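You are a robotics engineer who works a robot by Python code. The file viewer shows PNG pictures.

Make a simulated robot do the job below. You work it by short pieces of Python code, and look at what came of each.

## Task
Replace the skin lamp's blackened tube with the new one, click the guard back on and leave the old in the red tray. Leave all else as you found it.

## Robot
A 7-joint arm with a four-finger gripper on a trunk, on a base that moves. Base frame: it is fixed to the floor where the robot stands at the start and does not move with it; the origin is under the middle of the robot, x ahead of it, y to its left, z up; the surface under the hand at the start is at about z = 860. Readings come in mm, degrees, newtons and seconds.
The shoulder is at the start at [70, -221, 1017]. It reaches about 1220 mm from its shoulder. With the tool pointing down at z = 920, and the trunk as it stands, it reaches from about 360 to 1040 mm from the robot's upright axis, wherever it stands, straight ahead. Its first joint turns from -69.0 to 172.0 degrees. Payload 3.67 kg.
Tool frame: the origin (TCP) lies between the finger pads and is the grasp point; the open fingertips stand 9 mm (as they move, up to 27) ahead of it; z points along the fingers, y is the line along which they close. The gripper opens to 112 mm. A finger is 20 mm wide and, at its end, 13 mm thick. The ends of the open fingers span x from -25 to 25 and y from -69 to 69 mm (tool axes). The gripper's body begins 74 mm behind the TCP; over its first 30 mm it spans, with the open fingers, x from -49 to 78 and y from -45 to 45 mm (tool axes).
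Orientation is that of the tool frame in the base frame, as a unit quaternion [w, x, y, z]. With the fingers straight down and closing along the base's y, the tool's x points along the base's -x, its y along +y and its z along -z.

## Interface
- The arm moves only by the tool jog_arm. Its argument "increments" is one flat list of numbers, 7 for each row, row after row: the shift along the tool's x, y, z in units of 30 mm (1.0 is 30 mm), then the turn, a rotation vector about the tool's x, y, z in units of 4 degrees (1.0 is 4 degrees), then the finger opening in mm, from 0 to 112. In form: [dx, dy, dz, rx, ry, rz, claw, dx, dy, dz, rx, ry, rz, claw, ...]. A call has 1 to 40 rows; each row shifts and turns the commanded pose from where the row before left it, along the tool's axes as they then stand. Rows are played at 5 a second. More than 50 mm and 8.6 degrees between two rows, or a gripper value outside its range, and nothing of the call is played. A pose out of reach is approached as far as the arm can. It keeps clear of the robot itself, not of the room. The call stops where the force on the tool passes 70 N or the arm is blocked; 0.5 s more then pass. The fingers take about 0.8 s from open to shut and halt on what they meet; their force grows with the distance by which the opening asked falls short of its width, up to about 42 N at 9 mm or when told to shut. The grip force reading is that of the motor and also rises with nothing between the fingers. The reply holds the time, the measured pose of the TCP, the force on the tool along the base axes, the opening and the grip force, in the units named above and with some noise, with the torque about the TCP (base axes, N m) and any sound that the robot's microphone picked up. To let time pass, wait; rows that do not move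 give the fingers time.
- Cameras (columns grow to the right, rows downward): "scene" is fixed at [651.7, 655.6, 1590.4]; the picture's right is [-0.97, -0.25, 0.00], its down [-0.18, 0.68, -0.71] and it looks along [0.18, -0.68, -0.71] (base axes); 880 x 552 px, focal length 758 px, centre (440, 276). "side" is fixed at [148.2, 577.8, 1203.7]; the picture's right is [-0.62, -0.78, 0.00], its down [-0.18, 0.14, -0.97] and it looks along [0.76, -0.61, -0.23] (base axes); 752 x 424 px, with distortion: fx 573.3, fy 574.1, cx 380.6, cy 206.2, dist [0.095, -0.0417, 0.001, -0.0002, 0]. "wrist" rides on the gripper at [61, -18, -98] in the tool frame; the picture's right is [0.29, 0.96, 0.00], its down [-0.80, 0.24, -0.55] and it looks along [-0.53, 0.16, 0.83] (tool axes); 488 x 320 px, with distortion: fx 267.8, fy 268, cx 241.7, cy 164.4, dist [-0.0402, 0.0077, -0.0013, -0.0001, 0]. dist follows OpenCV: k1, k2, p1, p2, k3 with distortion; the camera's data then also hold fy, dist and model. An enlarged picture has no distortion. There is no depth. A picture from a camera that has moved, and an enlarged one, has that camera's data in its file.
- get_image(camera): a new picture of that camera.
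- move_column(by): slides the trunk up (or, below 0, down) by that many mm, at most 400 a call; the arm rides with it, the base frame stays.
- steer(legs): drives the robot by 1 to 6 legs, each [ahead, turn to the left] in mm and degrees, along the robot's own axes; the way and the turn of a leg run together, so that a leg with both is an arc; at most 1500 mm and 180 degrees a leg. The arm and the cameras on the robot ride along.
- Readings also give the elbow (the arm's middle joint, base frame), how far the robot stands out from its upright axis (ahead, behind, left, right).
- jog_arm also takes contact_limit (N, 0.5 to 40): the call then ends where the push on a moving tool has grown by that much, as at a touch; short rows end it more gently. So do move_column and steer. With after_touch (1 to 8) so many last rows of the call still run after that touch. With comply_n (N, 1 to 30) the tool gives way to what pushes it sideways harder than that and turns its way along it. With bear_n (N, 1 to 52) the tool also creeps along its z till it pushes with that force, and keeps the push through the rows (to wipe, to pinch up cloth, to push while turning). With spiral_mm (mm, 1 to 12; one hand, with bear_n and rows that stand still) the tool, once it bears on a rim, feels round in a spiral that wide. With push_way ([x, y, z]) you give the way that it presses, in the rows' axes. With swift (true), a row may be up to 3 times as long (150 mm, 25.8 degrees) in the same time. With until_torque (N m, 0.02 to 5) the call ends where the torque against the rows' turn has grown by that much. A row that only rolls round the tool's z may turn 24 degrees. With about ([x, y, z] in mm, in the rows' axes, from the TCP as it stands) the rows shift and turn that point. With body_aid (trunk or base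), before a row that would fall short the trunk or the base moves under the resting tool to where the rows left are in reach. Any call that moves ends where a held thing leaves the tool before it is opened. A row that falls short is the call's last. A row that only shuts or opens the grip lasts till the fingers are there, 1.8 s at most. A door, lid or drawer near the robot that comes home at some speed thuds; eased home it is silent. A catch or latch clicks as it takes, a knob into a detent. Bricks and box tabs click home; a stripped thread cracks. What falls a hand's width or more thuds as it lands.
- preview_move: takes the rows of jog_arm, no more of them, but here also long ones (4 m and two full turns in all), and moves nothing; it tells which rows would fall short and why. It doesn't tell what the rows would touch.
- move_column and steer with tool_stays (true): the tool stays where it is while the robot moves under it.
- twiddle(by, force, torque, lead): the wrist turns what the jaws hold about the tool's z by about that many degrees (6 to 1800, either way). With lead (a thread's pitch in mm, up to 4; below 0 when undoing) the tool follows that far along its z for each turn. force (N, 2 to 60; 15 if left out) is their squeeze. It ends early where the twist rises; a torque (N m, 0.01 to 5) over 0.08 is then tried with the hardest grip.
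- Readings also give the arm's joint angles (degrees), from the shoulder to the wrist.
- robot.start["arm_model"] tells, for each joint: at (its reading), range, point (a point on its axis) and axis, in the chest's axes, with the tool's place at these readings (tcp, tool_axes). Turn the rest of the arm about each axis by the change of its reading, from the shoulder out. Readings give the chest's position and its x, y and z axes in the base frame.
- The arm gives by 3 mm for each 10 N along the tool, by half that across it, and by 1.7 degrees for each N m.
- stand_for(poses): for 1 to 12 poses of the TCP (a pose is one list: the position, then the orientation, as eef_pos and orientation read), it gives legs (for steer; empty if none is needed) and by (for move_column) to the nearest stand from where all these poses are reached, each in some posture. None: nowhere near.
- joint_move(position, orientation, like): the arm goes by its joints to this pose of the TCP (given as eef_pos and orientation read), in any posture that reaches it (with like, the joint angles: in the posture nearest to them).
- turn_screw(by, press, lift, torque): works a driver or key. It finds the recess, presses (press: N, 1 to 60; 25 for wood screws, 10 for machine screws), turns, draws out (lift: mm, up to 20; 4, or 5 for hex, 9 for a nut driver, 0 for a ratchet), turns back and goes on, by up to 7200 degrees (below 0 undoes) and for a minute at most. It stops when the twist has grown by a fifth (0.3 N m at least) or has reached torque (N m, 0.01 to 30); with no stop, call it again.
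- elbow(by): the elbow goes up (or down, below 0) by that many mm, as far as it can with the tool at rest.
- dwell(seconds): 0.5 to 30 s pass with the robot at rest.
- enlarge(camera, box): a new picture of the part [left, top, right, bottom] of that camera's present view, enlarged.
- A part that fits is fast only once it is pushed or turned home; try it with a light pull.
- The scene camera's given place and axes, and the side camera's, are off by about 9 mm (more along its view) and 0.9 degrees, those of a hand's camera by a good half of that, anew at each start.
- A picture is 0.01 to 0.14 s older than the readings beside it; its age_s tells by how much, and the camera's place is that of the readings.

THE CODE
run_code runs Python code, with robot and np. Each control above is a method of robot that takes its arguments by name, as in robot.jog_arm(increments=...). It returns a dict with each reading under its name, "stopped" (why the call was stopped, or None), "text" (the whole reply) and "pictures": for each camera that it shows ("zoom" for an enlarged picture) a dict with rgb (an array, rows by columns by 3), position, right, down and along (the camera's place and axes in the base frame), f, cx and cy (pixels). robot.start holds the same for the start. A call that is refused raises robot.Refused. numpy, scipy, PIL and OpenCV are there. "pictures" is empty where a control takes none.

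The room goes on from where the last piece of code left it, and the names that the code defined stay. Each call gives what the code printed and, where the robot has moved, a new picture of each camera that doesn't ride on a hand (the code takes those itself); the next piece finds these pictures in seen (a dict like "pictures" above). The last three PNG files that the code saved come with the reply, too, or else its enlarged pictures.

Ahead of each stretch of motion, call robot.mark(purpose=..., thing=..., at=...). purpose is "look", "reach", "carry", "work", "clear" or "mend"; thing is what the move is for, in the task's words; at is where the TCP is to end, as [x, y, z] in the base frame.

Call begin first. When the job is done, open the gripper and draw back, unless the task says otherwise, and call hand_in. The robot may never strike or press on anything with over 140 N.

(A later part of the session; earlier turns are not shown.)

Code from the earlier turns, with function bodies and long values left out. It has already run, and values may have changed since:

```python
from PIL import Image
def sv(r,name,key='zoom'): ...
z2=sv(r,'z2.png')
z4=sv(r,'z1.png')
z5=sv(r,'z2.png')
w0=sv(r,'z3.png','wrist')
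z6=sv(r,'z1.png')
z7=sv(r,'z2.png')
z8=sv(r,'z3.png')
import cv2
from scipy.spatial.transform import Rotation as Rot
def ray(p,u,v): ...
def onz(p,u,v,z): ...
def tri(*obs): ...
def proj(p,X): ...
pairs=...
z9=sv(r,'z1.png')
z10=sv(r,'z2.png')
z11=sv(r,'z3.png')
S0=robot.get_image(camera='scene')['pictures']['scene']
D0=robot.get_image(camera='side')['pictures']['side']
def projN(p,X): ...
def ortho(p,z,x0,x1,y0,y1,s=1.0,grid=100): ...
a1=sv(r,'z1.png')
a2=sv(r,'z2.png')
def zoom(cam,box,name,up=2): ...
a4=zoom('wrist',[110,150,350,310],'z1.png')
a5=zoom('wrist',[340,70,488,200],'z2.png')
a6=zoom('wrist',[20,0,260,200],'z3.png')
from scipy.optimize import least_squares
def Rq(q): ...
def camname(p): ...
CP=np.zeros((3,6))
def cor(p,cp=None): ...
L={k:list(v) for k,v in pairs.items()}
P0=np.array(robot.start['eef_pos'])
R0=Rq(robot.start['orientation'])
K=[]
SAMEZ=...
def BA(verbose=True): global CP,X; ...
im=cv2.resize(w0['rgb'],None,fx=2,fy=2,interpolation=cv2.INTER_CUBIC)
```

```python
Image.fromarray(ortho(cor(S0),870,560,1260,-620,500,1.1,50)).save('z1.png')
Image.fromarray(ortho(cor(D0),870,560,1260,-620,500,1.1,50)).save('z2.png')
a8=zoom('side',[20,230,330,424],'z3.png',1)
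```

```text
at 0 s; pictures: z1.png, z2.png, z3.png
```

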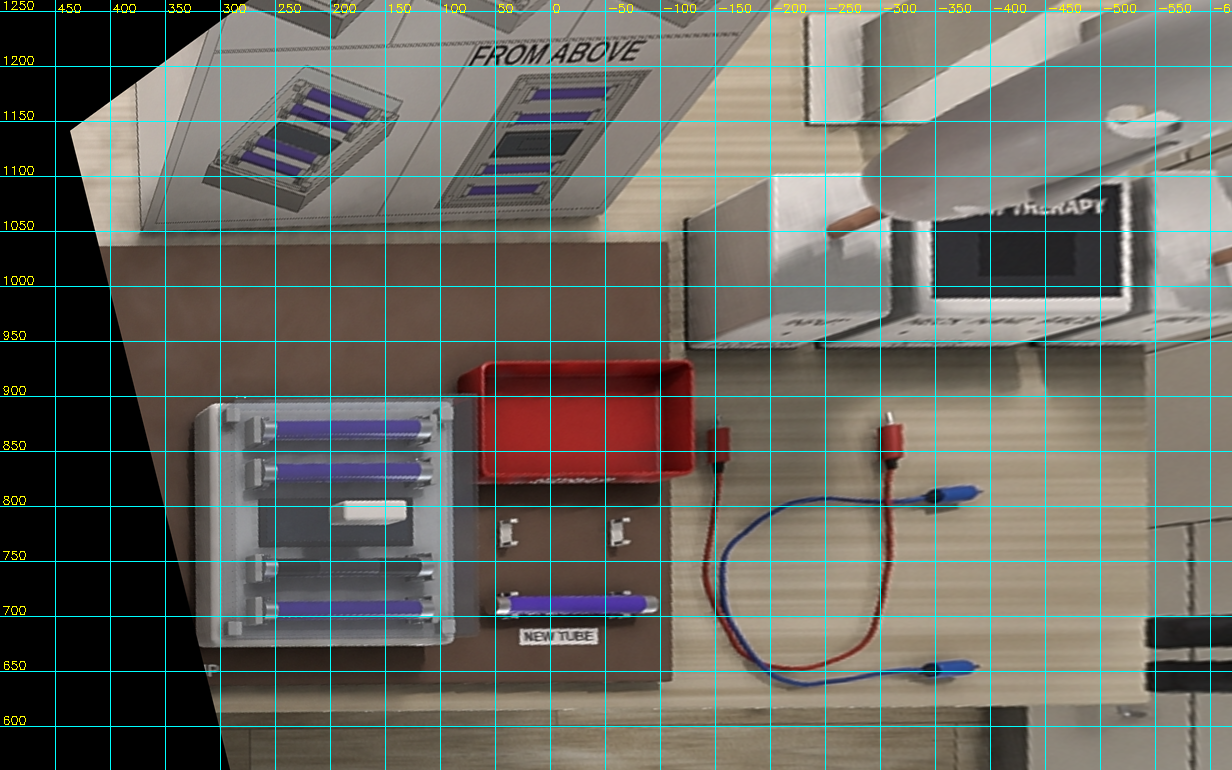

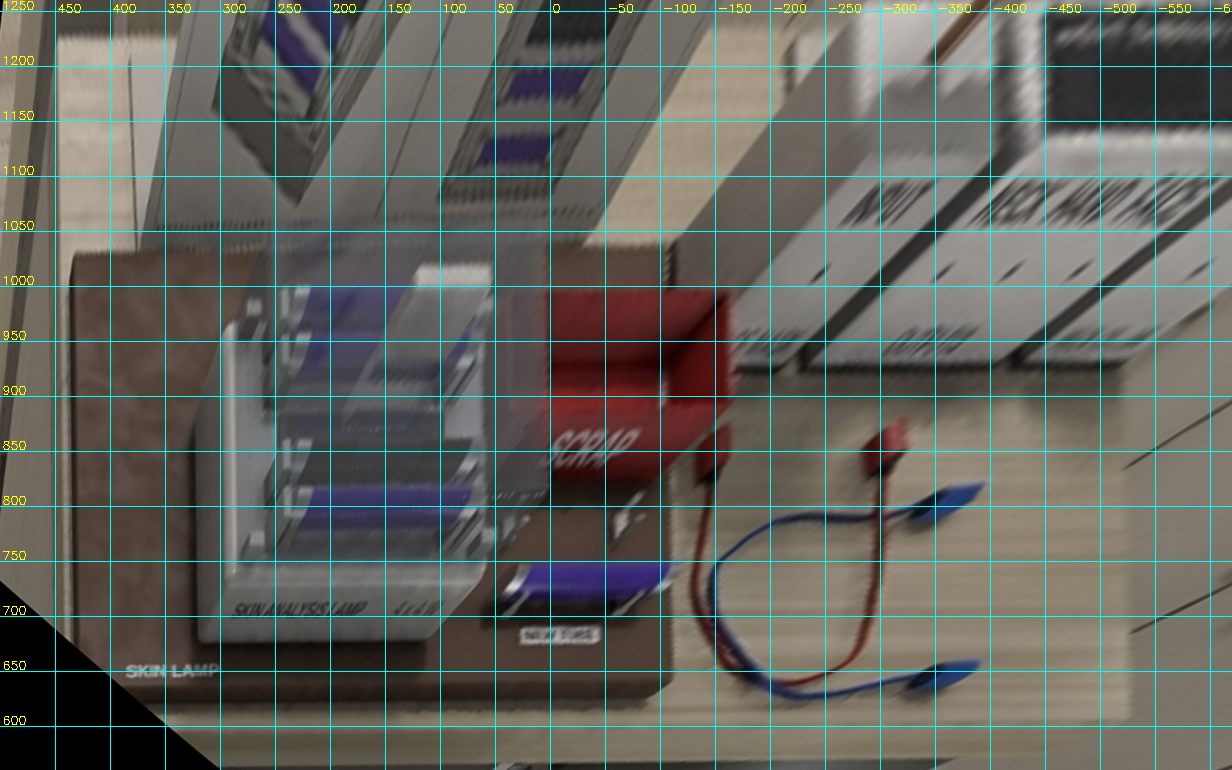

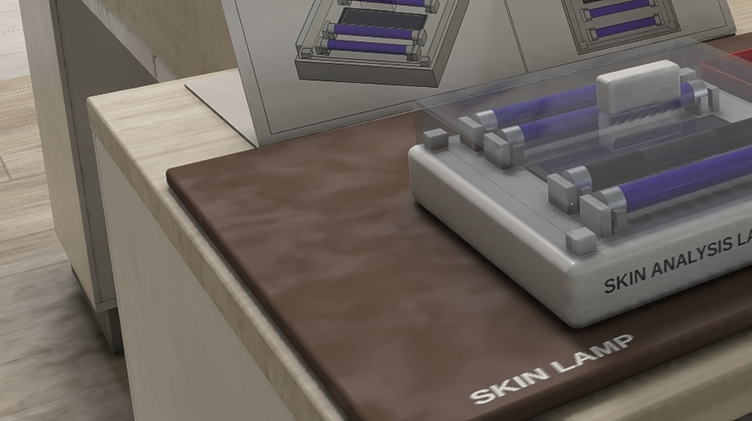

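```python
for i in range(3):
    r=robot.get_image(camera='wrist'); print({k:v for k,v in r.items() if k not in('pictures',)}, r['pictures']['wrist']['position'])
def ctri(*obs): return tri(*[(cor(p),u,v) for p,u,v in obs])
def cz(p,u,v,z): return onz(cor(p),u,v,z)
print('handle top corners',[cz(z7,u,v,957) for u,v in[(176,181),(260,195),(185,418),(104,403)]])
print('handle base near corner',ctri((z7,190,485),(z8,303,135)))
print('window corners',ctri((z6,14,220),(z8,137,236)), cz(z6,217,265,909),cz(z7,171,155,909),cz(z7,381,194,909))
print('guard bottom corner',ctri((z6,578,511),(z8,228,414)))
print('tray rim',[cz(z11,u,v,901) for u,v in[(355,68),(619,108),(492,493),(188,432)]])
print('tray corner',ctri((z11,612,112),(z2,748,35)),ctri((z11,358,72),(z2,648,15)))
def yawR(deg): # tool down, tool x turned by deg from base -x
    return Rot.from_euler('z',deg,degrees=True).as_matrix()@np.diag([-1.,1,-1])
def quat(R):
    q=Rot.from_matrix(R).as_quat(); return [q[3],q[0],q[1],q[2]]
RG=yawR(90.7)
print(robot.stand_for(poses=[list(p)+quat(RG) for p in[(777,220,965),(737,219,935),(760,-503,915),(870,0,900),(708,-5,900),(777,220,1050)]])['text'])
```

```text
{'stopped': None, 'text': 'taken', 'taken': ''} [ 599.3 -338.3 1150.4]
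{'stopped': None, 'text': 'taken', 'taken': ''} [ 599.3 -338.3 1150.4]
{'stopped': None, 'text': 'taken', 'taken': ''} [ 599.3 -338.3 1150.4]
handle top corners [array([785.6, 195.3, 957. ]), array([770.3, 194.6, 957. ]), array([770.9, 243.3, 957. ]), array([785.1, 243.8, 957. ])]
handle base near corner (array([770.3, 242.5, 936.6]), [0.6, 0.6])
window corners (array([797.9, 284.9, 906.7]), [0.1, 0.1]) [755.6 285.9 909. ] [798.7 154.6 909. ] [757.3 153.8 909. ]
guard bottom corner (array([676.6, 318.1, 906.7]), [0.2, 0.2])
tray rim [array([918.8, -95. , 901. ]), array([821. , -97.4, 901. ]), array([817.2,  88.1, 901. ]), array([917.9,  87.2, 901. ])]
tray corner (array([819.6, -86.6, 911.6]), [2.6, 2.6]) (array([915.4, -88.4, 905.3]), [0.1, 0.1])
legs: [[75.0, 0.0]]
by: 0.0
at 0 s; pictures: scene, side
```

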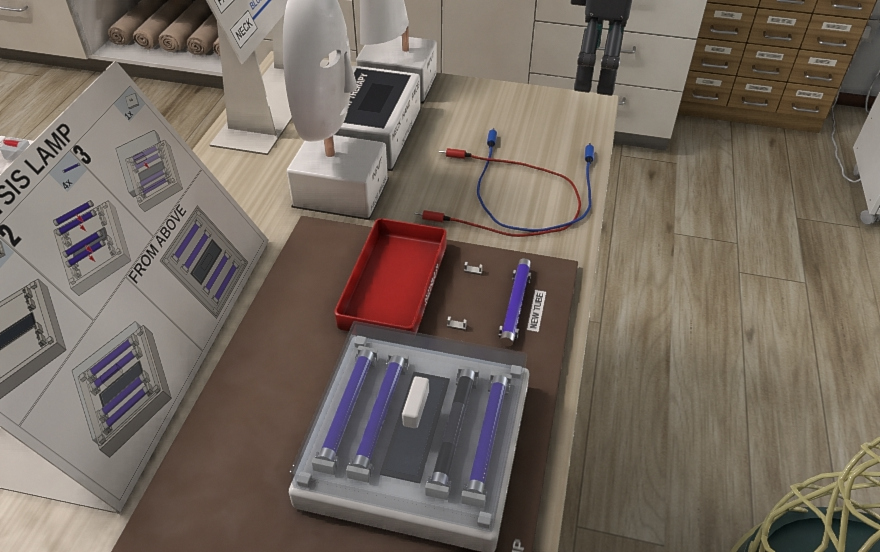

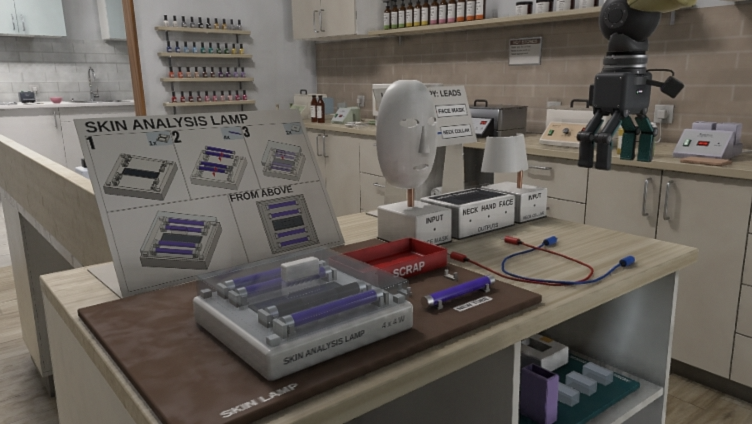

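```python
CMD=[np.array([660.,-319.5,1051.5]),R0.copy(),112.]
def rows_from(poses,start=None):
    p,R,_=start or CMD; out=[]
    for p2,R2,g in poses:
        out+=list(R.T@(np.array(p2,float)-p)/30)+list(np.degrees(Rot.from_matrix(R.T@R2).as_rotvec())/4)+[float(g)]
        p,R=np.array(p2,float),R2
    return [float(v) for v in out]
for yaw in(90.7,-89.3):
    Rr=yawR(yaw)
    for p in[(777,220,965),(737,219,935),(760,-503,915),(870,0,900),(708,-5,900),(777,220,1050)]:
        print(yaw,p,robot.stand_for(poses=[list(p)+quat(Rr)])['text'].replace('\n',' '))
seq=[(777,220,1040),(777,220,965),(777,220,1020),(760,-503,1020),(760,-503,915),(760,-503,1000),(737,219,1000),(737,219,935),(737,219,990),(868,0,990),(868,0,900),(868,0,970),(708,-5,970),(708,-5,900)]
print(robot.preview_move(increments=rows_from([(p,RG,50) for p in seq]))['text'])
```

```text
90.7 (777, 220, 965) legs: [[75.0, 0.0]] by: 0.0
90.7 (737, 219, 935) legs: [] by: 100.0
90.7 (760, -503, 915) legs: [] by: 0.0
90.7 (870, 0, 900) legs: [[75.0, 0.0]] by: 0.0
90.7 (708, -5, 900) legs: [] by: 0.0
90.7 (777, 220, 1050) legs: [[0.0, 45.0], [106.1, 0.0], [0.0, -45.0]] by: 0.0
-89.3 (777, 220, 965) legs: [[75.0, 0.0]] by: 0.0
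-89.3 (737, 219, 935) legs: [] by: 100.0
-89.3 (760, -503, 915) legs: [] by: 0.0
-89.3 (870, 0, 900) legs: [[75.0, 0.0]] by: 0.0
-89.3 (708, -5, 900) legs: [] by: 0.0
-89.3 (777, 220, 1050) legs: [[0.0, 45.0], [106.1, 0.0], [0.0, -45.0]] by: 0.0
every row is in reach
at 0 s; pictures: scene, side
```

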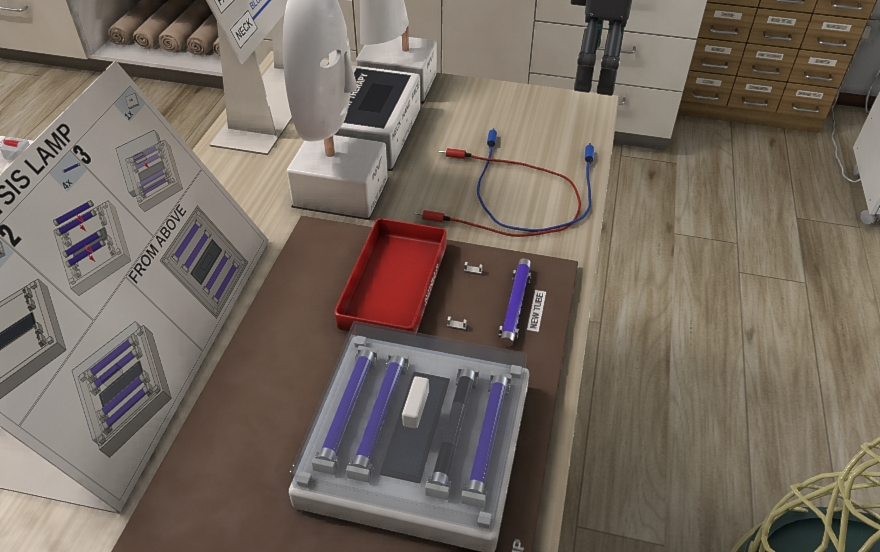

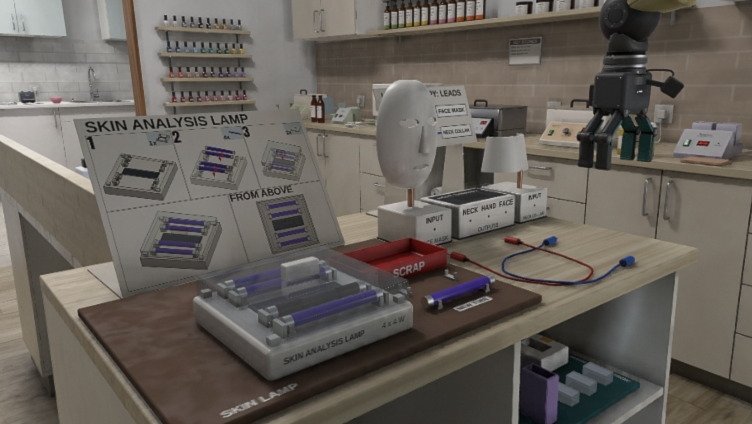

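```python
LOG=[]
def plan(wps,R1=None,g1=None,v=42,acc=14,blend=30,wmax=7.5,gspan=(0,1),rspan=(0,1),vend=None):
    """smooth path from CMD through waypoints; v mm/row, acc mm/row^2"""
    p0,Ra,g0=CMD; R1=Ra if R1 is None else R1; g1=g0 if g1 is None else g1
    P=[np.array(p0,float)]+[np.array(w,float) for w in wps]
    pts=[P[0]]
    bl=blend if hasattr(blend,'__len__') else [blend]*len(P)
    for i in range(1,len(P)-1):
        a,b=P[i-1]-P[i],P[i+1]-P[i];la,lb=np.linalg.norm(a),np.linalg.norm(b)
        ra=min(bl[i-1],la*(1 if i==1 else .5));rb=min(bl[i-1]*1.5,lb*(1 if i==len(P)-2 else .5))
        A,B=P[i]+a/la*ra,P[i]+b/lb*rb
        for t in np.linspace(0,1,15): pts.append((1-t)**2*A+2*t*(1-t)*P[i]+t*t*B)
    pts.append(P[-1]);pts=np.array(pts)
    s=np.r_[0,np.cumsum(np.linalg.norm(np.diff(pts,axis=0),axis=1))];Ls=max(s[-1],1e-6)
    rv=Rot.from_matrix(Ra.T@R1).as_rotvec();ang=np.degrees(np.linalg.norm(rv))
    if ang>0.01: v=min(v,wmax/ang*Ls*(rspan[1]-rspan[0]))
    n=1
    while True:
        k=np.arange(n);st=np.minimum(v,np.minimum((k+.6)*acc,(n-k-.4)*acc))
        if st.sum()>=Ls: break
        n+=1
    ss=np.cumsum(st)/st.sum();out=[]
    for f in ss:
        p=np.array([np.interp(f*Ls,s,pts[:,j]) for j in range(3)])
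        fr=np.clip((f-rspan[0])/(rspan[1]-rspan[0]),0,1);fg=np.clip((f-gspan[0])/(gspan[1]-gspan[0]),0,1)
        out.append((p,Ra@Rot.from_rotvec(rv*fr).as_matrix(),g0+(g1-g0)*fg))
    return out
def brief(r):
    Rm=Rq(r['orientation']);e=np.degrees(Rot.from_matrix(Rm@CMD[1].T).as_rotvec())
    print('t',r['time_s'],'pos',r['eef_pos'],'cmd',CMD[0],'rot err',np.round(e,2).tolist(),'F',r['wrist_force'],'T',r['torque'],'w',r['gripper_width'],'gf',r['grasp_force'],'stop',r['stopped'])
    extra={k:v for k,v in r.items() if k not in robot.start and k not in('text','pictures')}
    if extra: print('   ',extra)
def run(poses,**kw):
    global last
    r=robot.jog_arm(increments=rows_from(poses),**kw);last=r;LOG.append({k:v for k,v in r.items() if k!='pictures'})
    if r['stopped'] or kw.get('bear_n') or kw.get('comply_n'):
        CMD[:]=[np.array(r['eef_pos']),Rq(r['orientation']),poses[-1][2]]
    else: CMD[:]=[np.array(poses[-1][0],float),poses[-1][1],poses[-1][2]]
    brief(r);return r
tgt=[777.5,219.5,1015]
ps=plan([(770,185,1045),tgt],RG,45,blend=60);print(len(ps))
robot.mark(purpose='reach',thing="the guard's handle",at=tgt)
r=run(ps);print(r['text'])
b1=zoom('wrist',[0,0,488,320],'z1.png')
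b2=zoom('side',[230,150,400,330],'z2.png',1)
b3=zoom('scene',[330,290,500,450],'z3.png',1)
```

```text
17
t 4.0 pos [777.6, 220.3, 1014.0] cmd [ 777.5  219.5 1015. ] rot err [0.0, -0.16, 0.11] F [0.1, -0.6, -0.4] T [-0.02, -0.03, -0.02] w 44.8 gf 0.0 stop None
    {"joints allow a turn about the tool's z of": [30.0, -140.0]}
time_s: 4.0
eef_pos: [777.6, 220.3, 1014.0]
orientation: [-0.001, 0.712, -0.702, 0.001]
wrist_force: [0.1, -0.6, -0.4]
torque: [-0.02, -0.03, -0.02]
gripper_width: 44.8
grasp_force: 0.0
joint angles: [136.4, -11.2, 40.5, 69.9, -21.2, -70.4, -45.9]
elbow: [442.0, -97.7, 1365.1]
joints allow a turn about the tool's z of: [30.0, -140.0]
trunk travel left (down, up): [-465.0, 375.0]
robot x, y, heading: [0.8, 0.0, -0.1]
stands out: [841.0, 280.0, 300.0, 300.0]
chest position: [0.4, 0.0, 1017.1]
chest axes: [[1.0, 0.0001, 0.0], [-0.0001, 1.0, 0.0], [0.0, 0.0, 1.0]]
at 4 s; pictures: scene, side, z1.png, z2.png, z3.png
```

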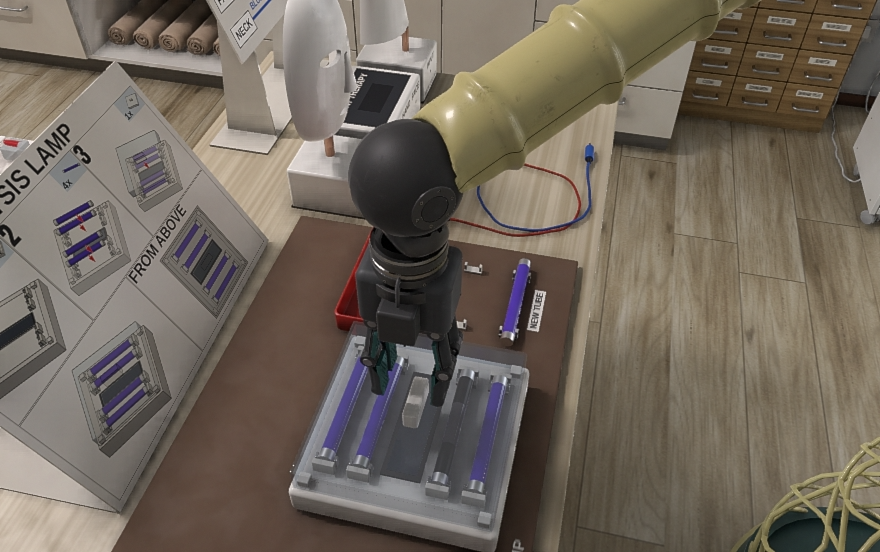

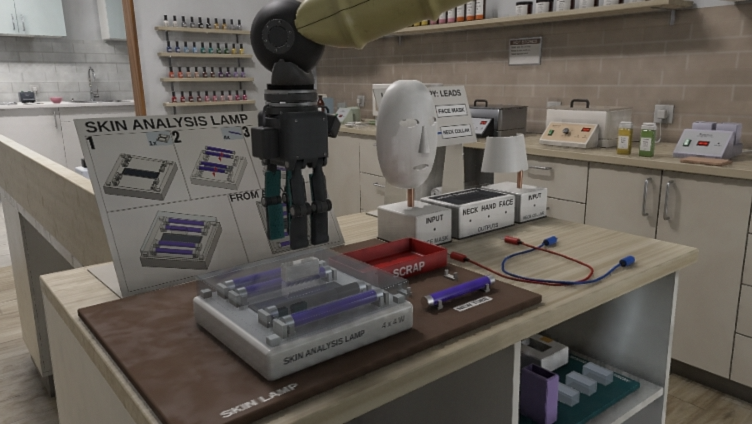

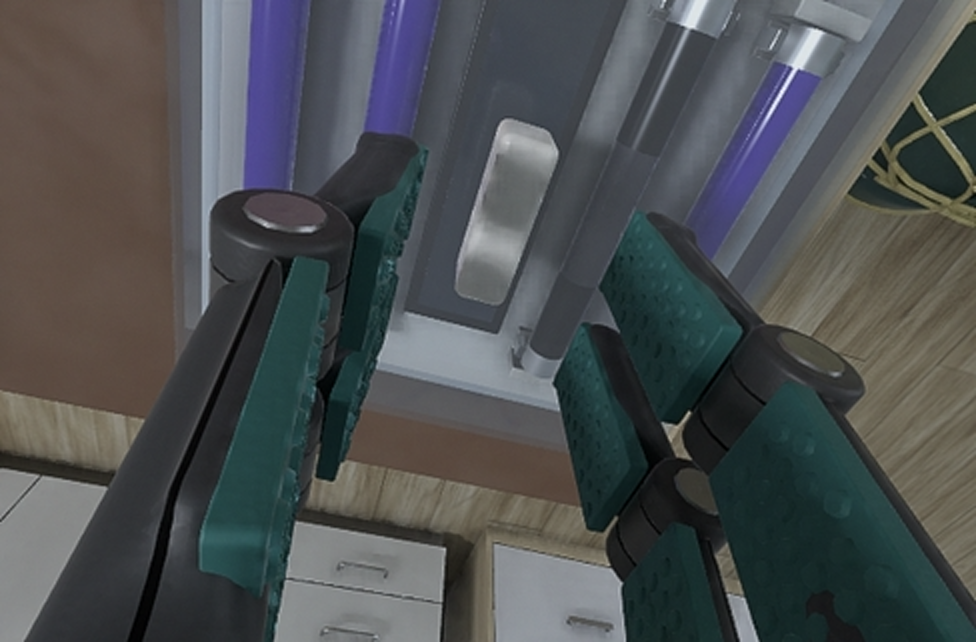

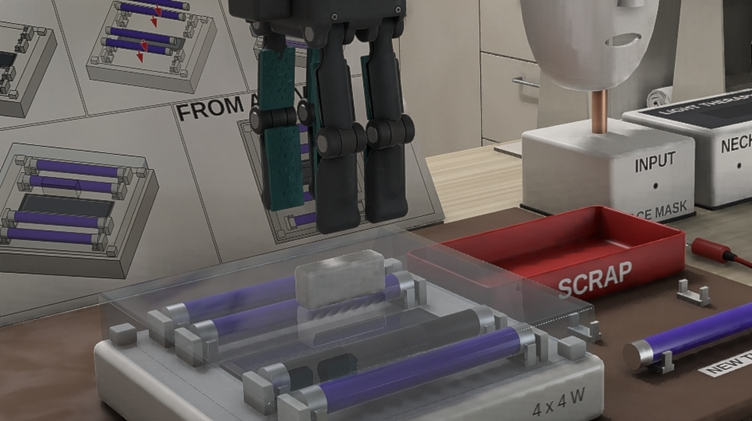

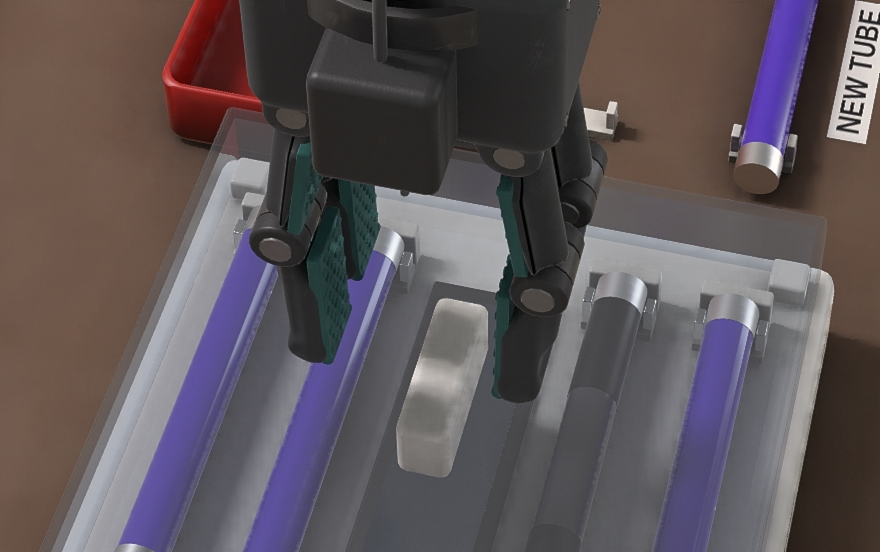

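```python
P1=np.array(last['eef_pos']);R1=Rq(last['orientation'])
b4=zoom('wrist',[165,50,345,200],'z1.png')
b5=zoom('side',[255,165,345,255],'z2.png',1)
b6=zoom('wrist',[290,0,470,120],'z3.png')
print(R1.T@(b4['position']-P1))
```

```text
[ 61.4 -19.1 -98.4]
at 4 s; pictures: z1.png, z2.png, z3.png
```

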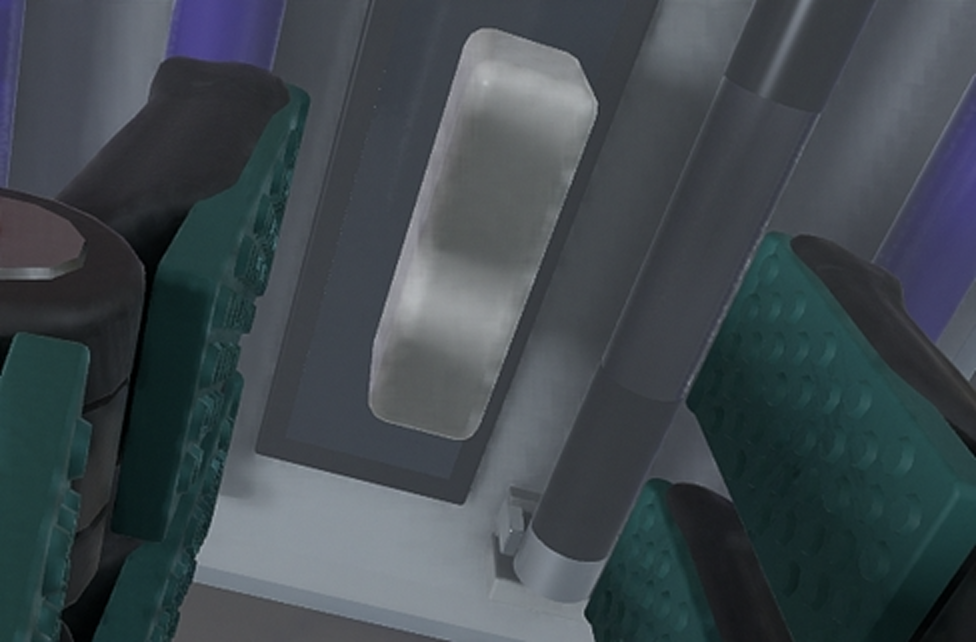

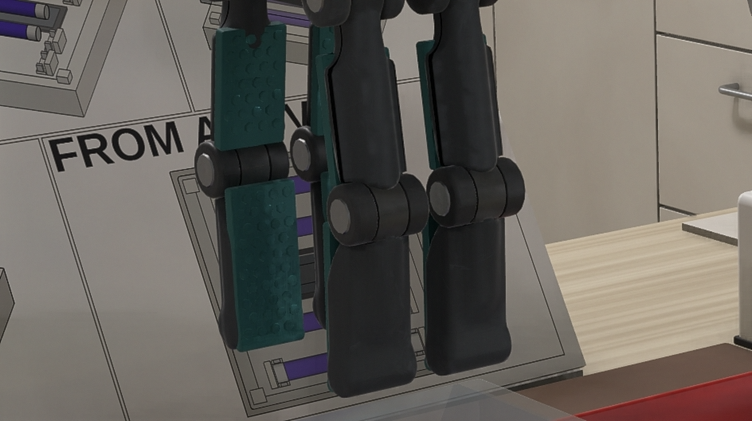

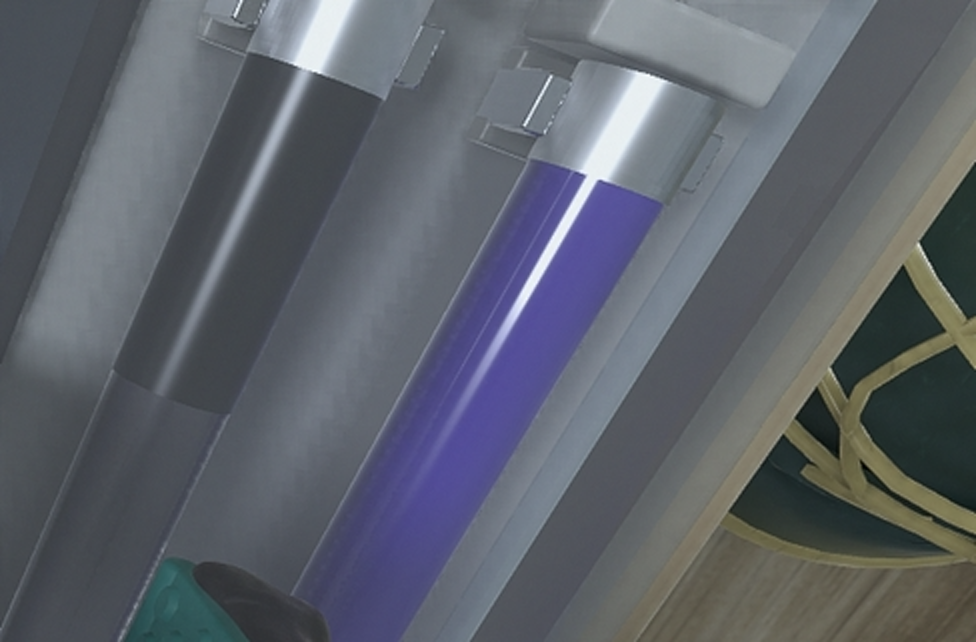

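```python
ft=[(b5,238,350,(-25,-22.4)),(b5,303,339,(-5,-22.4)),(b4,768,232,(25,22.4)),(b4,687,402,(5,22.4)),(b4,646,480,(-5,22.4)),(b4,584,615,(-25,22.4)),(b4,310,90,(25,-22.4)),(b3,332,364,(-25,-22.4)),(b3,492,395,(-25,22.4))]
def tipz(ft,P1,R1):
  for p,u,v,t in ft:
    o,d=ray(cor(p),u,v); o=R1.T@(o-P1); d=R1.T@d
    s=(np.array(t)-o[:2])@d[:2]/(d[:2]@d[:2]); print(camname(p),t,o+d*s)
tipz(ft,P1,R1)
print(ctri((b4,256,452),(z6,14,220),(z8,137,236)),ctri((b4,464,504),(z6,217,265)))
```

```text
1 (-25, -22.4) [-27.1 -23.5  27.6]
1 (-5, -22.4) [ -6.7 -23.4  28.3]
2 (25, 22.4) [25.2 22.6 26.9]
2 (5, 22.4) [ 5.4 22.9 27.3]
2 (-5, 22.4) [-5.  22.5 27.2]
2 (-25, 22.4) [-24.9  22.6  26.8]
2 (25, -22.4) [ 25.1 -23.1  28.9]
0 (-25, -22.4) [-25.8 -24.6  27.6]
0 (-25, 22.4) [-25.3  21.3  28. ]
(array([797.1, 285.4, 907.4]), [0.6, 0.7, 0.3]) (array([755.3, 285. , 907.6]), [0.6, 0.6])
at 4 s; pictures: none, as the robot has not moved
```

```python
L['win1']=[(b4,256,452),(z6,14,220),(z8,137,236)];L['win2']=[(b4,464,504),(z6,217,265)]
for p,u,v,t in ft: K.append((p,u,v,P1+R1@np.array([*t,27.2]),1.0))
BA(False)
for n in['win1','win2','handletop','newend','stud_near','stud_nearfar','stud_far','lab1','tabcorner','guardc_far','guardc_nf']: print(n,X[n])
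def fit_cyl(obs,x0,r0=None,yref=220):
    # axis: through (x,yref,z), direction (a,1,b); obs: silhouette points
    rs=[ray(cor(p),u,v) for p,u,v in obs]
    def f(x):
        c=np.array([x[0],yref,x[1]]);a=np.array([x[2],1,x[3]]);out=[]
        for o,d in rs:
            n=np.cross(d,a);n/=np.linalg.norm(n);out.append(abs((c-o)@n)-(r0 or x[4]))
        return np.array(out+[x[3]*20])
    s=least_squares(f,x0);return np.round(s.x,4).tolist(),np.round(s.fun,1)
old=[(b6,247,53),(b6,383,99),(b6,114,370),(b6,229,414),(b4,532,528),(b4,606,556),(b4,602,365),(b4,683,400),(z7,439,190),(z7,519,210),(z7,395,345),(z7,477,367),(z6,278,222),(z6,356,243),(z6,321,70),(z6,393,90),(z8,258,232),(z8,596,136)]
print('old',fit_cyl(old,[737,918,0,0,7.75]))
pur=[(b6,530,158),(b6,662,205),(b6,297,590),(b6,400,640),(z7,623,235),(z7,706,252),(z7,552,550),(z7,640,550),(z6,462,257),(z6,540,268),(z8,318,271),(z8,667,167),(z8,332,324),(z8,678,210)]
print('neighbour',fit_cyl(pur,[701,918,0,0,7.75]))
new=[(z4,522,122),(z4,576,132),(z4,450,425),(z4,510,432),(z5,197,240),(z5,535,125),(z5,222,300),(z5,558,175)]
print('new',fit_cyl(new,[708,882,0,0,7.75],yref=-5))
print('handle',[cz(z7,u,v,957.5) for u,v in[(176,181),(260,195),(185,418),(104,403)]])
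print('handle w',[cz(b4,u,v,957.5) for u,v in[(482,70),(598,102),(474,441),(372,415)]])
```

```text
[[6.3, 0.95, 4.62, -0.29, 0.5, 0.12], [-2.15, 5.41, 8.56, -0.02, -0.25, 0.45], [-3.58, -5.69, 20.14, 0.11, 0.21, 0.09]] 40.60663227927144
win1 [796.2 284.4 908.4]
win2 [754.6 284.1 908.4]
handletop [775.9 219.6 958.7]
newend [707.2  63.1 882.9]
stud_near [685.1 306.9 915.8]
stud_nearfar [686.4 126.8 915.7]
stud_far [865.6 309.8 915.6]
lab1 [687.4 -41.6 871.3]
tabcorner [ 620.2 -562.4  857.9]
guardc_far [875.9 120.4 936.1]
guardc_nf [677.7 118.2 936.2]
old ([736.1169, 918.3558, -0.0096, 0.0056, 7.6398], array([ 0.3,  0. , -0.1, -0.1, -0.4, -0.1, -0.3,  0.1, -0.1,  0.3,  0.1,
        0. ,  0.4,  0.1,  0.2, -0.4, -0.3,  0.1,  0.1]))
neighbour ([700.1456, 919.2756, -0.0149, 0.002, 7.4184], array([ 0.4, -0.1,  0.2, -0.2,  0.1,  0.8, -0.2,  0.3,  0.2,  0.1,  0. ,
       -0.5, -0.1, -1. ,  0. ]))
new ([707.5253, 883.2268, -0.0099, -0.0085, 7.5174], array([ 0.3,  0.3,  0.4,  0.4, -0.1, -0.6, -0. , -0.7, -0.2]))
handle [array([784.3, 194.4, 957.5]), array([769. , 193.7, 957.5]), array([769.5, 242.2, 957.5]), array([783.7, 242.7, 957.5])]
handle w [array([783.5, 195. , 957.5]), array([769.4, 194.3, 957.5]), array([768.4, 242.3, 957.5]), array([783.1, 242.5, 957.5])]
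at 4 s; pictures: none, as the robot has not moved
```

```python
RG=yawR(90.6)
GH=np.array([776.1,218.0,966.2])
robot.mark(purpose='reach',thing="the guard's handle",at=GH.tolist())
ps=plan([GH],RG,32,v=18,acc=8)
r=run(ps+[(GH,RG,4)])
print(r['text'])
c1=zoom('side',[180,200,430,390],'z1.png',1)
c2=zoom('wrist',[0,0,488,320],'z2.png')
c3=zoom('scene',[270,310,550,552],'z3.png',1)
```

```text
t 5.8 pos [775.5, 218.5, 965.2] cmd [776.1 218.  966.2] rot err [0.08, -0.08, 0.05] F [-0.5, 0.9, 0.3] T [-0.39, 0.03, -0.12] w 15.7 gf 42.1 stop None
    {"joints allow a turn about the tool's z of": [30.0, -150.0]}
time_s: 5.8
eef_pos: [775.5, 218.5, 965.2]
orientation: [-0.001, 0.711, -0.703, 0.0]
wrist_force: [-0.5, 0.9, 0.3]
torque: [-0.39, 0.03, -0.12]
gripper_width: 15.7
grasp_force: 42.1
joint angles: [134.6, -11.6, 39.2, 72.7, -21.9, -65.9, -45.3]
elbow: [451.0, -96.6, 1352.5]
joints allow a turn about the tool's z of: [30.0, -150.0]
trunk travel left (down, up): [-465.0, 375.0]
robot x, y, heading: [0.8, 0.0, -0.1]
stands out: [842.0, 280.0, 300.0, 301.0]
chest position: [0.6, 0.0, 1017.1]
chest axes: [[1.0, 0.0, -0.0002], [0.0, 1.0, 0.0], [0.0002, 0.0, 1.0]]
at 6 s; pictures: scene, side, z1.png, z2.png, z3.png
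```

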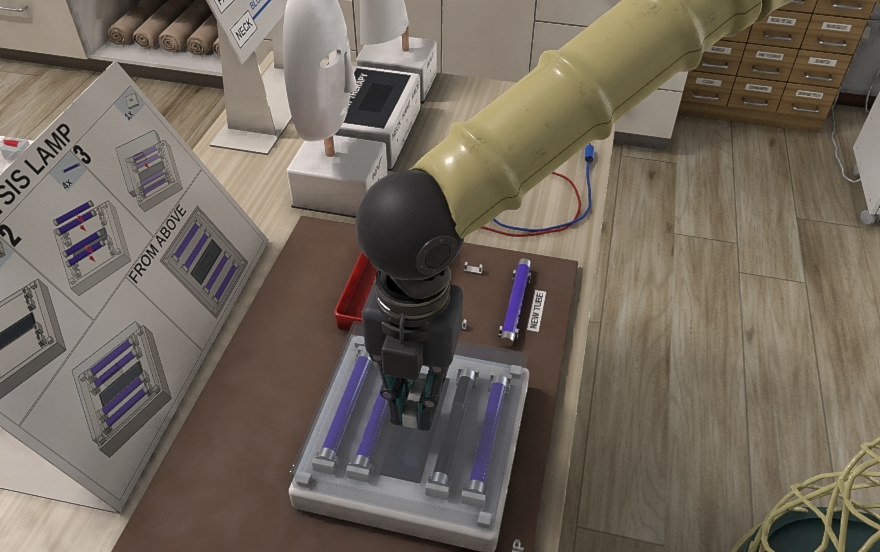

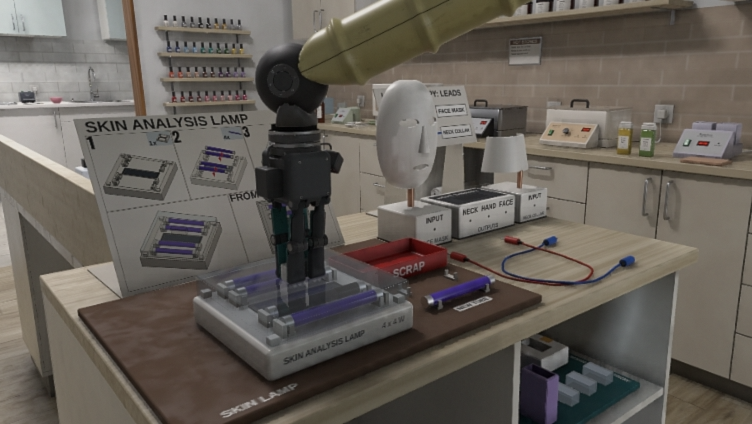

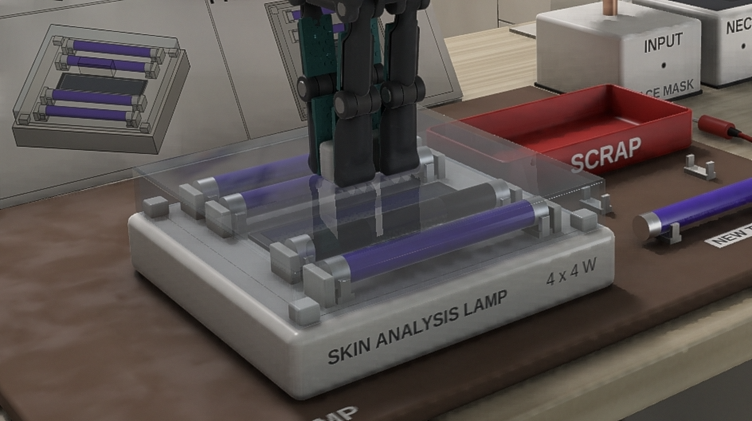

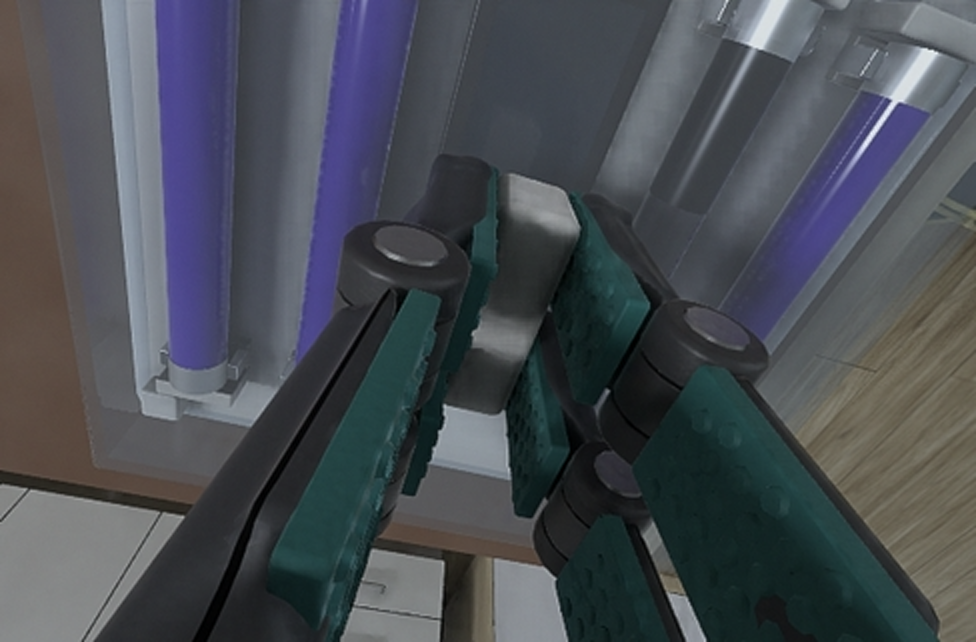

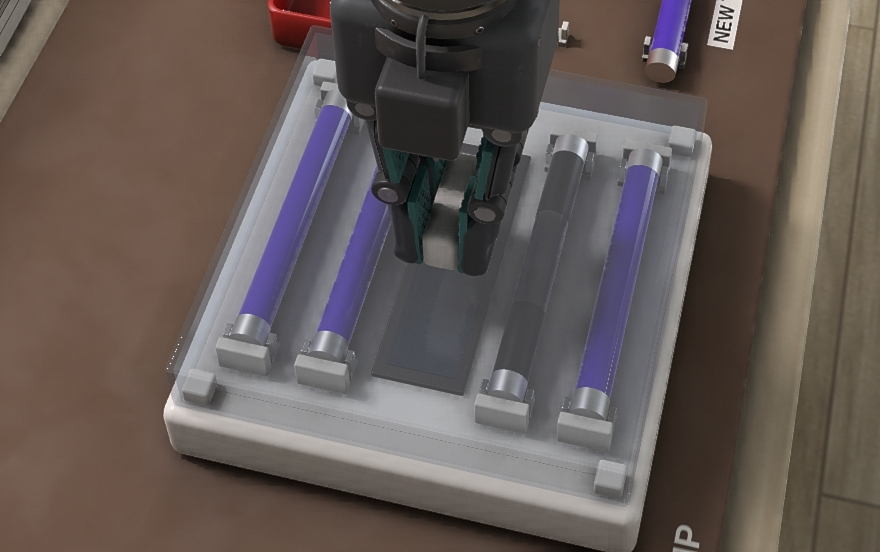

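```python
Pg=np.array(last['eef_pos']);Rg=Rq(last['orientation'])
cg=zoom('wrist',[180,60,360,220],'g0.png')
robot.mark(purpose='work',thing='the guard',at=(GH+[0,0,16]).tolist())
r=run(plan([GH+[0,0,16]],v=2.5,acc=2));print(r['text'])
c4=zoom('side',[180,200,430,390],'z1.png',1)
c5=zoom('wrist',[0,0,488,320],'z2.png')
c6=zoom('scene',[270,310,550,552],'z3.png',1)
```

```text
t 7.8 pos [775.9, 217.5, 983.3] cmd [776.1 218.  982.2] rot err [0.08, -0.24, 0.21] F [0.2, -0.6, -2.1] T [-0.01, 0.03, -0.01] w 15.7 gf 41.9 stop None
    {"joints allow a turn about the tool's z of": [30.0, -150.0], 'heard': 'pop'}
time_s: 7.8
eef_pos: [775.9, 217.5, 983.3]
orientation: [-0.002, 0.712, -0.702, 0.001]
wrist_force: [0.2, -0.6, -2.1]
torque: [-0.01, 0.03, -0.01]
gripper_width: 15.7
grasp_force: 41.9
joint angles: [135.4, -11.3, 39.6, 72.1, -21.6, -67.3, -45.6]
elbow: [445.7, -100.7, 1358.0]
joints allow a turn about the tool's z of: [30.0, -150.0]
trunk travel left (down, up): [-465.0, 375.0]
robot x, y, heading: [0.8, 0.0, -0.1]
stands out: [841.0, 280.0, 300.0, 300.0]
chest position: [0.7, 0.0, 1017.1]
chest axes: [[1.0, 0.0, -0.0003], [0.0, 1.0, 0.0], [0.0003, 0.0, 1.0]]
heard: pop
at 8 s; pictures: scene, side, z1.png, z2.png, z3.png
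```

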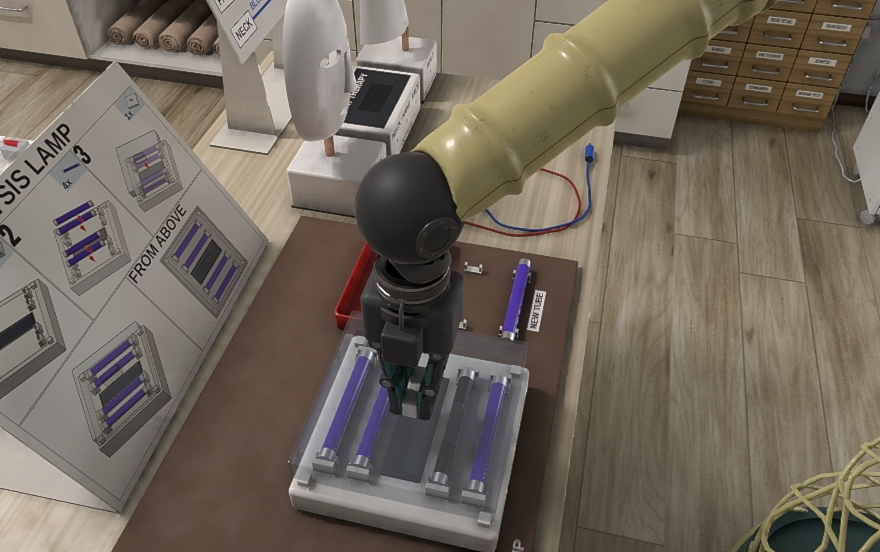

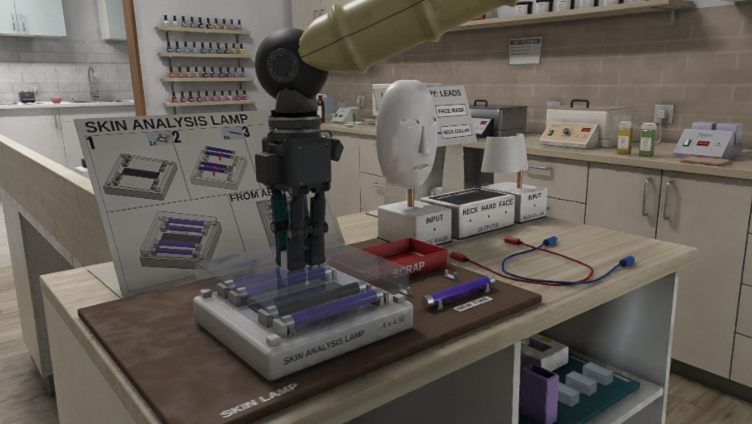

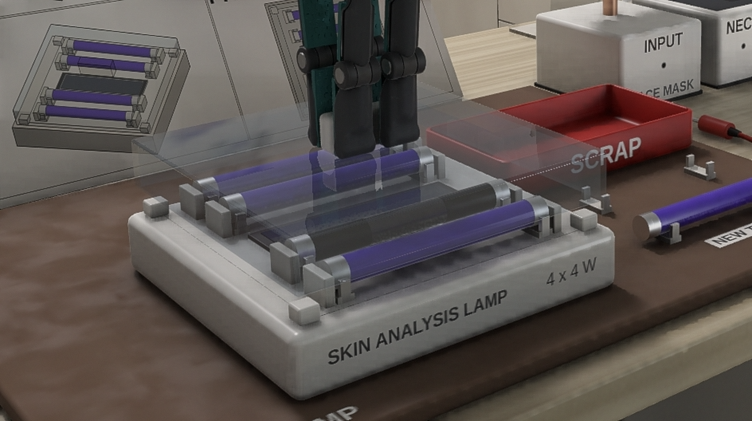

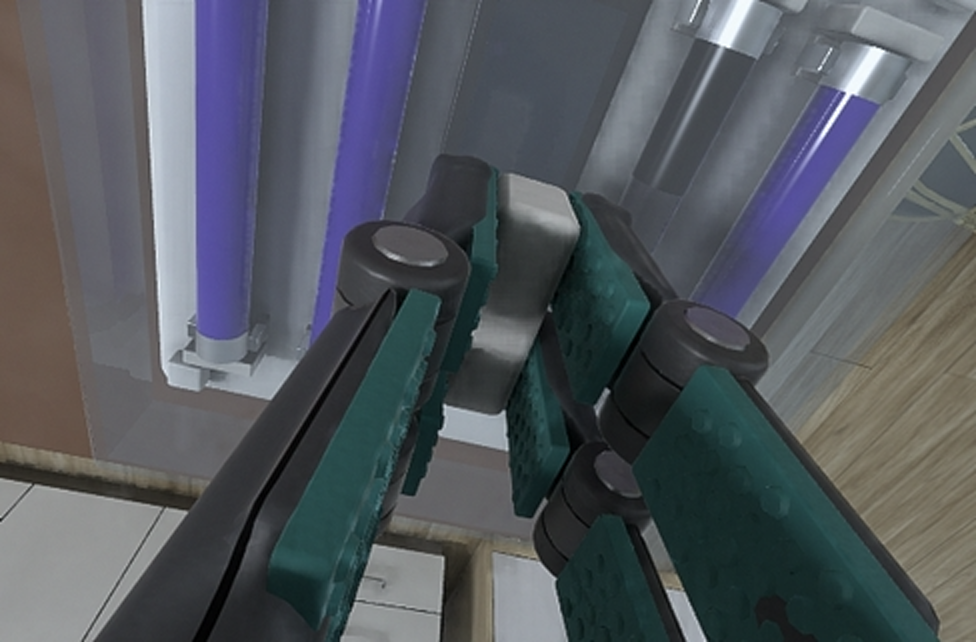

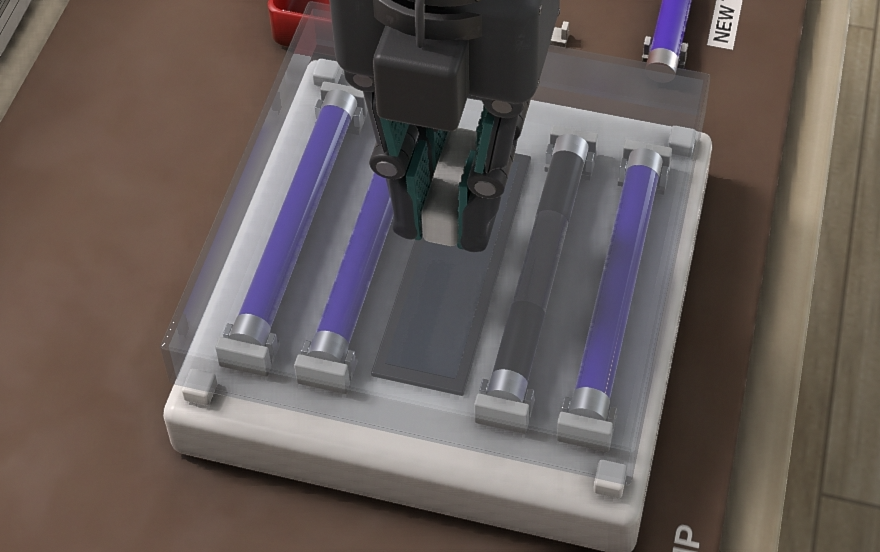

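```python
print(ctri((a6,505,542),(a1,422,157)),ctri((a6,570,103),(a1,683,197)))
print([cz(a1,u,v,859.5) for u,v in[(272,8),(517,38),(758,70)]])
print([cz(a2,u,v,859.5) for u,v in[(322,87),(423,108),(617,149),(734,175)]])
print([cz(a1,u,v,859.5) for u,v in[(235,88),(150,268)]])
# mannequin extent
print('nose/head',ctri((S0,329,138),(D0,411,188)),ctri((S0,355,80),(D0,437,140)))
print('neck collar',ctri((S0,405,40),(D0,519,176)))
```

```text
(array([ 813.4, -397.8,  865.4]), [0.1, 0.1]) (array([ 653.5, -394.6,  866.3]), [0.6, 0.6])
[array([ 948.1, -554.8,  859.5]), array([ 780.1, -558.5,  859.5]), array([ 620.4, -559. ,  859.5])]
[array([ 944. , -550.5,  859.5]), array([ 852.7, -554.3,  859.5]), array([ 699.6, -559. ,  859.5]), array([ 618.3, -558.5,  859.5])]
[array([ 947.1, -452.7,  859.5]), array([ 946.2, -256.5,  859.5])]
nose/head (array([1008.5, -174.5,  966.4]), [2.8, 2.8]) (array([ 964.7, -194.8, 1060. ]), [10.4, 10.4])
neck collar (array([ 986.8, -487.3,  956.7]), [2.4, 2.4])
at 8 s; pictures: none, as the robot has not moved
```

```python
PK=np.array([768,-507,918.])
robot.mark(purpose='carry',thing='the guard',at=PK.tolist())
ps=plan([(776.1,218,1022),(768,-507,1000),PK+[0,0,10]],blend=[22,45]);print(len(ps),[p[0] for p in ps[:5]])
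r=run(ps)
d1=zoom('side',[480,150,730,310],'z1.png',1)
d2=zoom('wrist',[0,0,488,320],'z2.png')
d3=zoom('scene',[400,10,650,200],'z3.png',1)
```

```text
23 [array([776.1, 218. , 990.2]), array([ 776.1,  215.1, 1011. ]), array([ 775.7,  183.5, 1021. ]), array([ 775.3,  143.6, 1019.7]), array([ 774.8,  103.7, 1018.5])]
t 13.6 pos [769.6, -507.0, 929.5] cmd [ 768. -507.  928.] rot err [0.08, -0.08, 0.21] F [-0.8, -0.3, -2.3] T [0.03, -0.01, 0.03] w 15.7 gf 41.9 stop None
    {"joints allow a turn about the tool's z of": [320.0, -100.0]}
at 14 s; pictures: scene, side, z1.png, z2.png, z3.png
```

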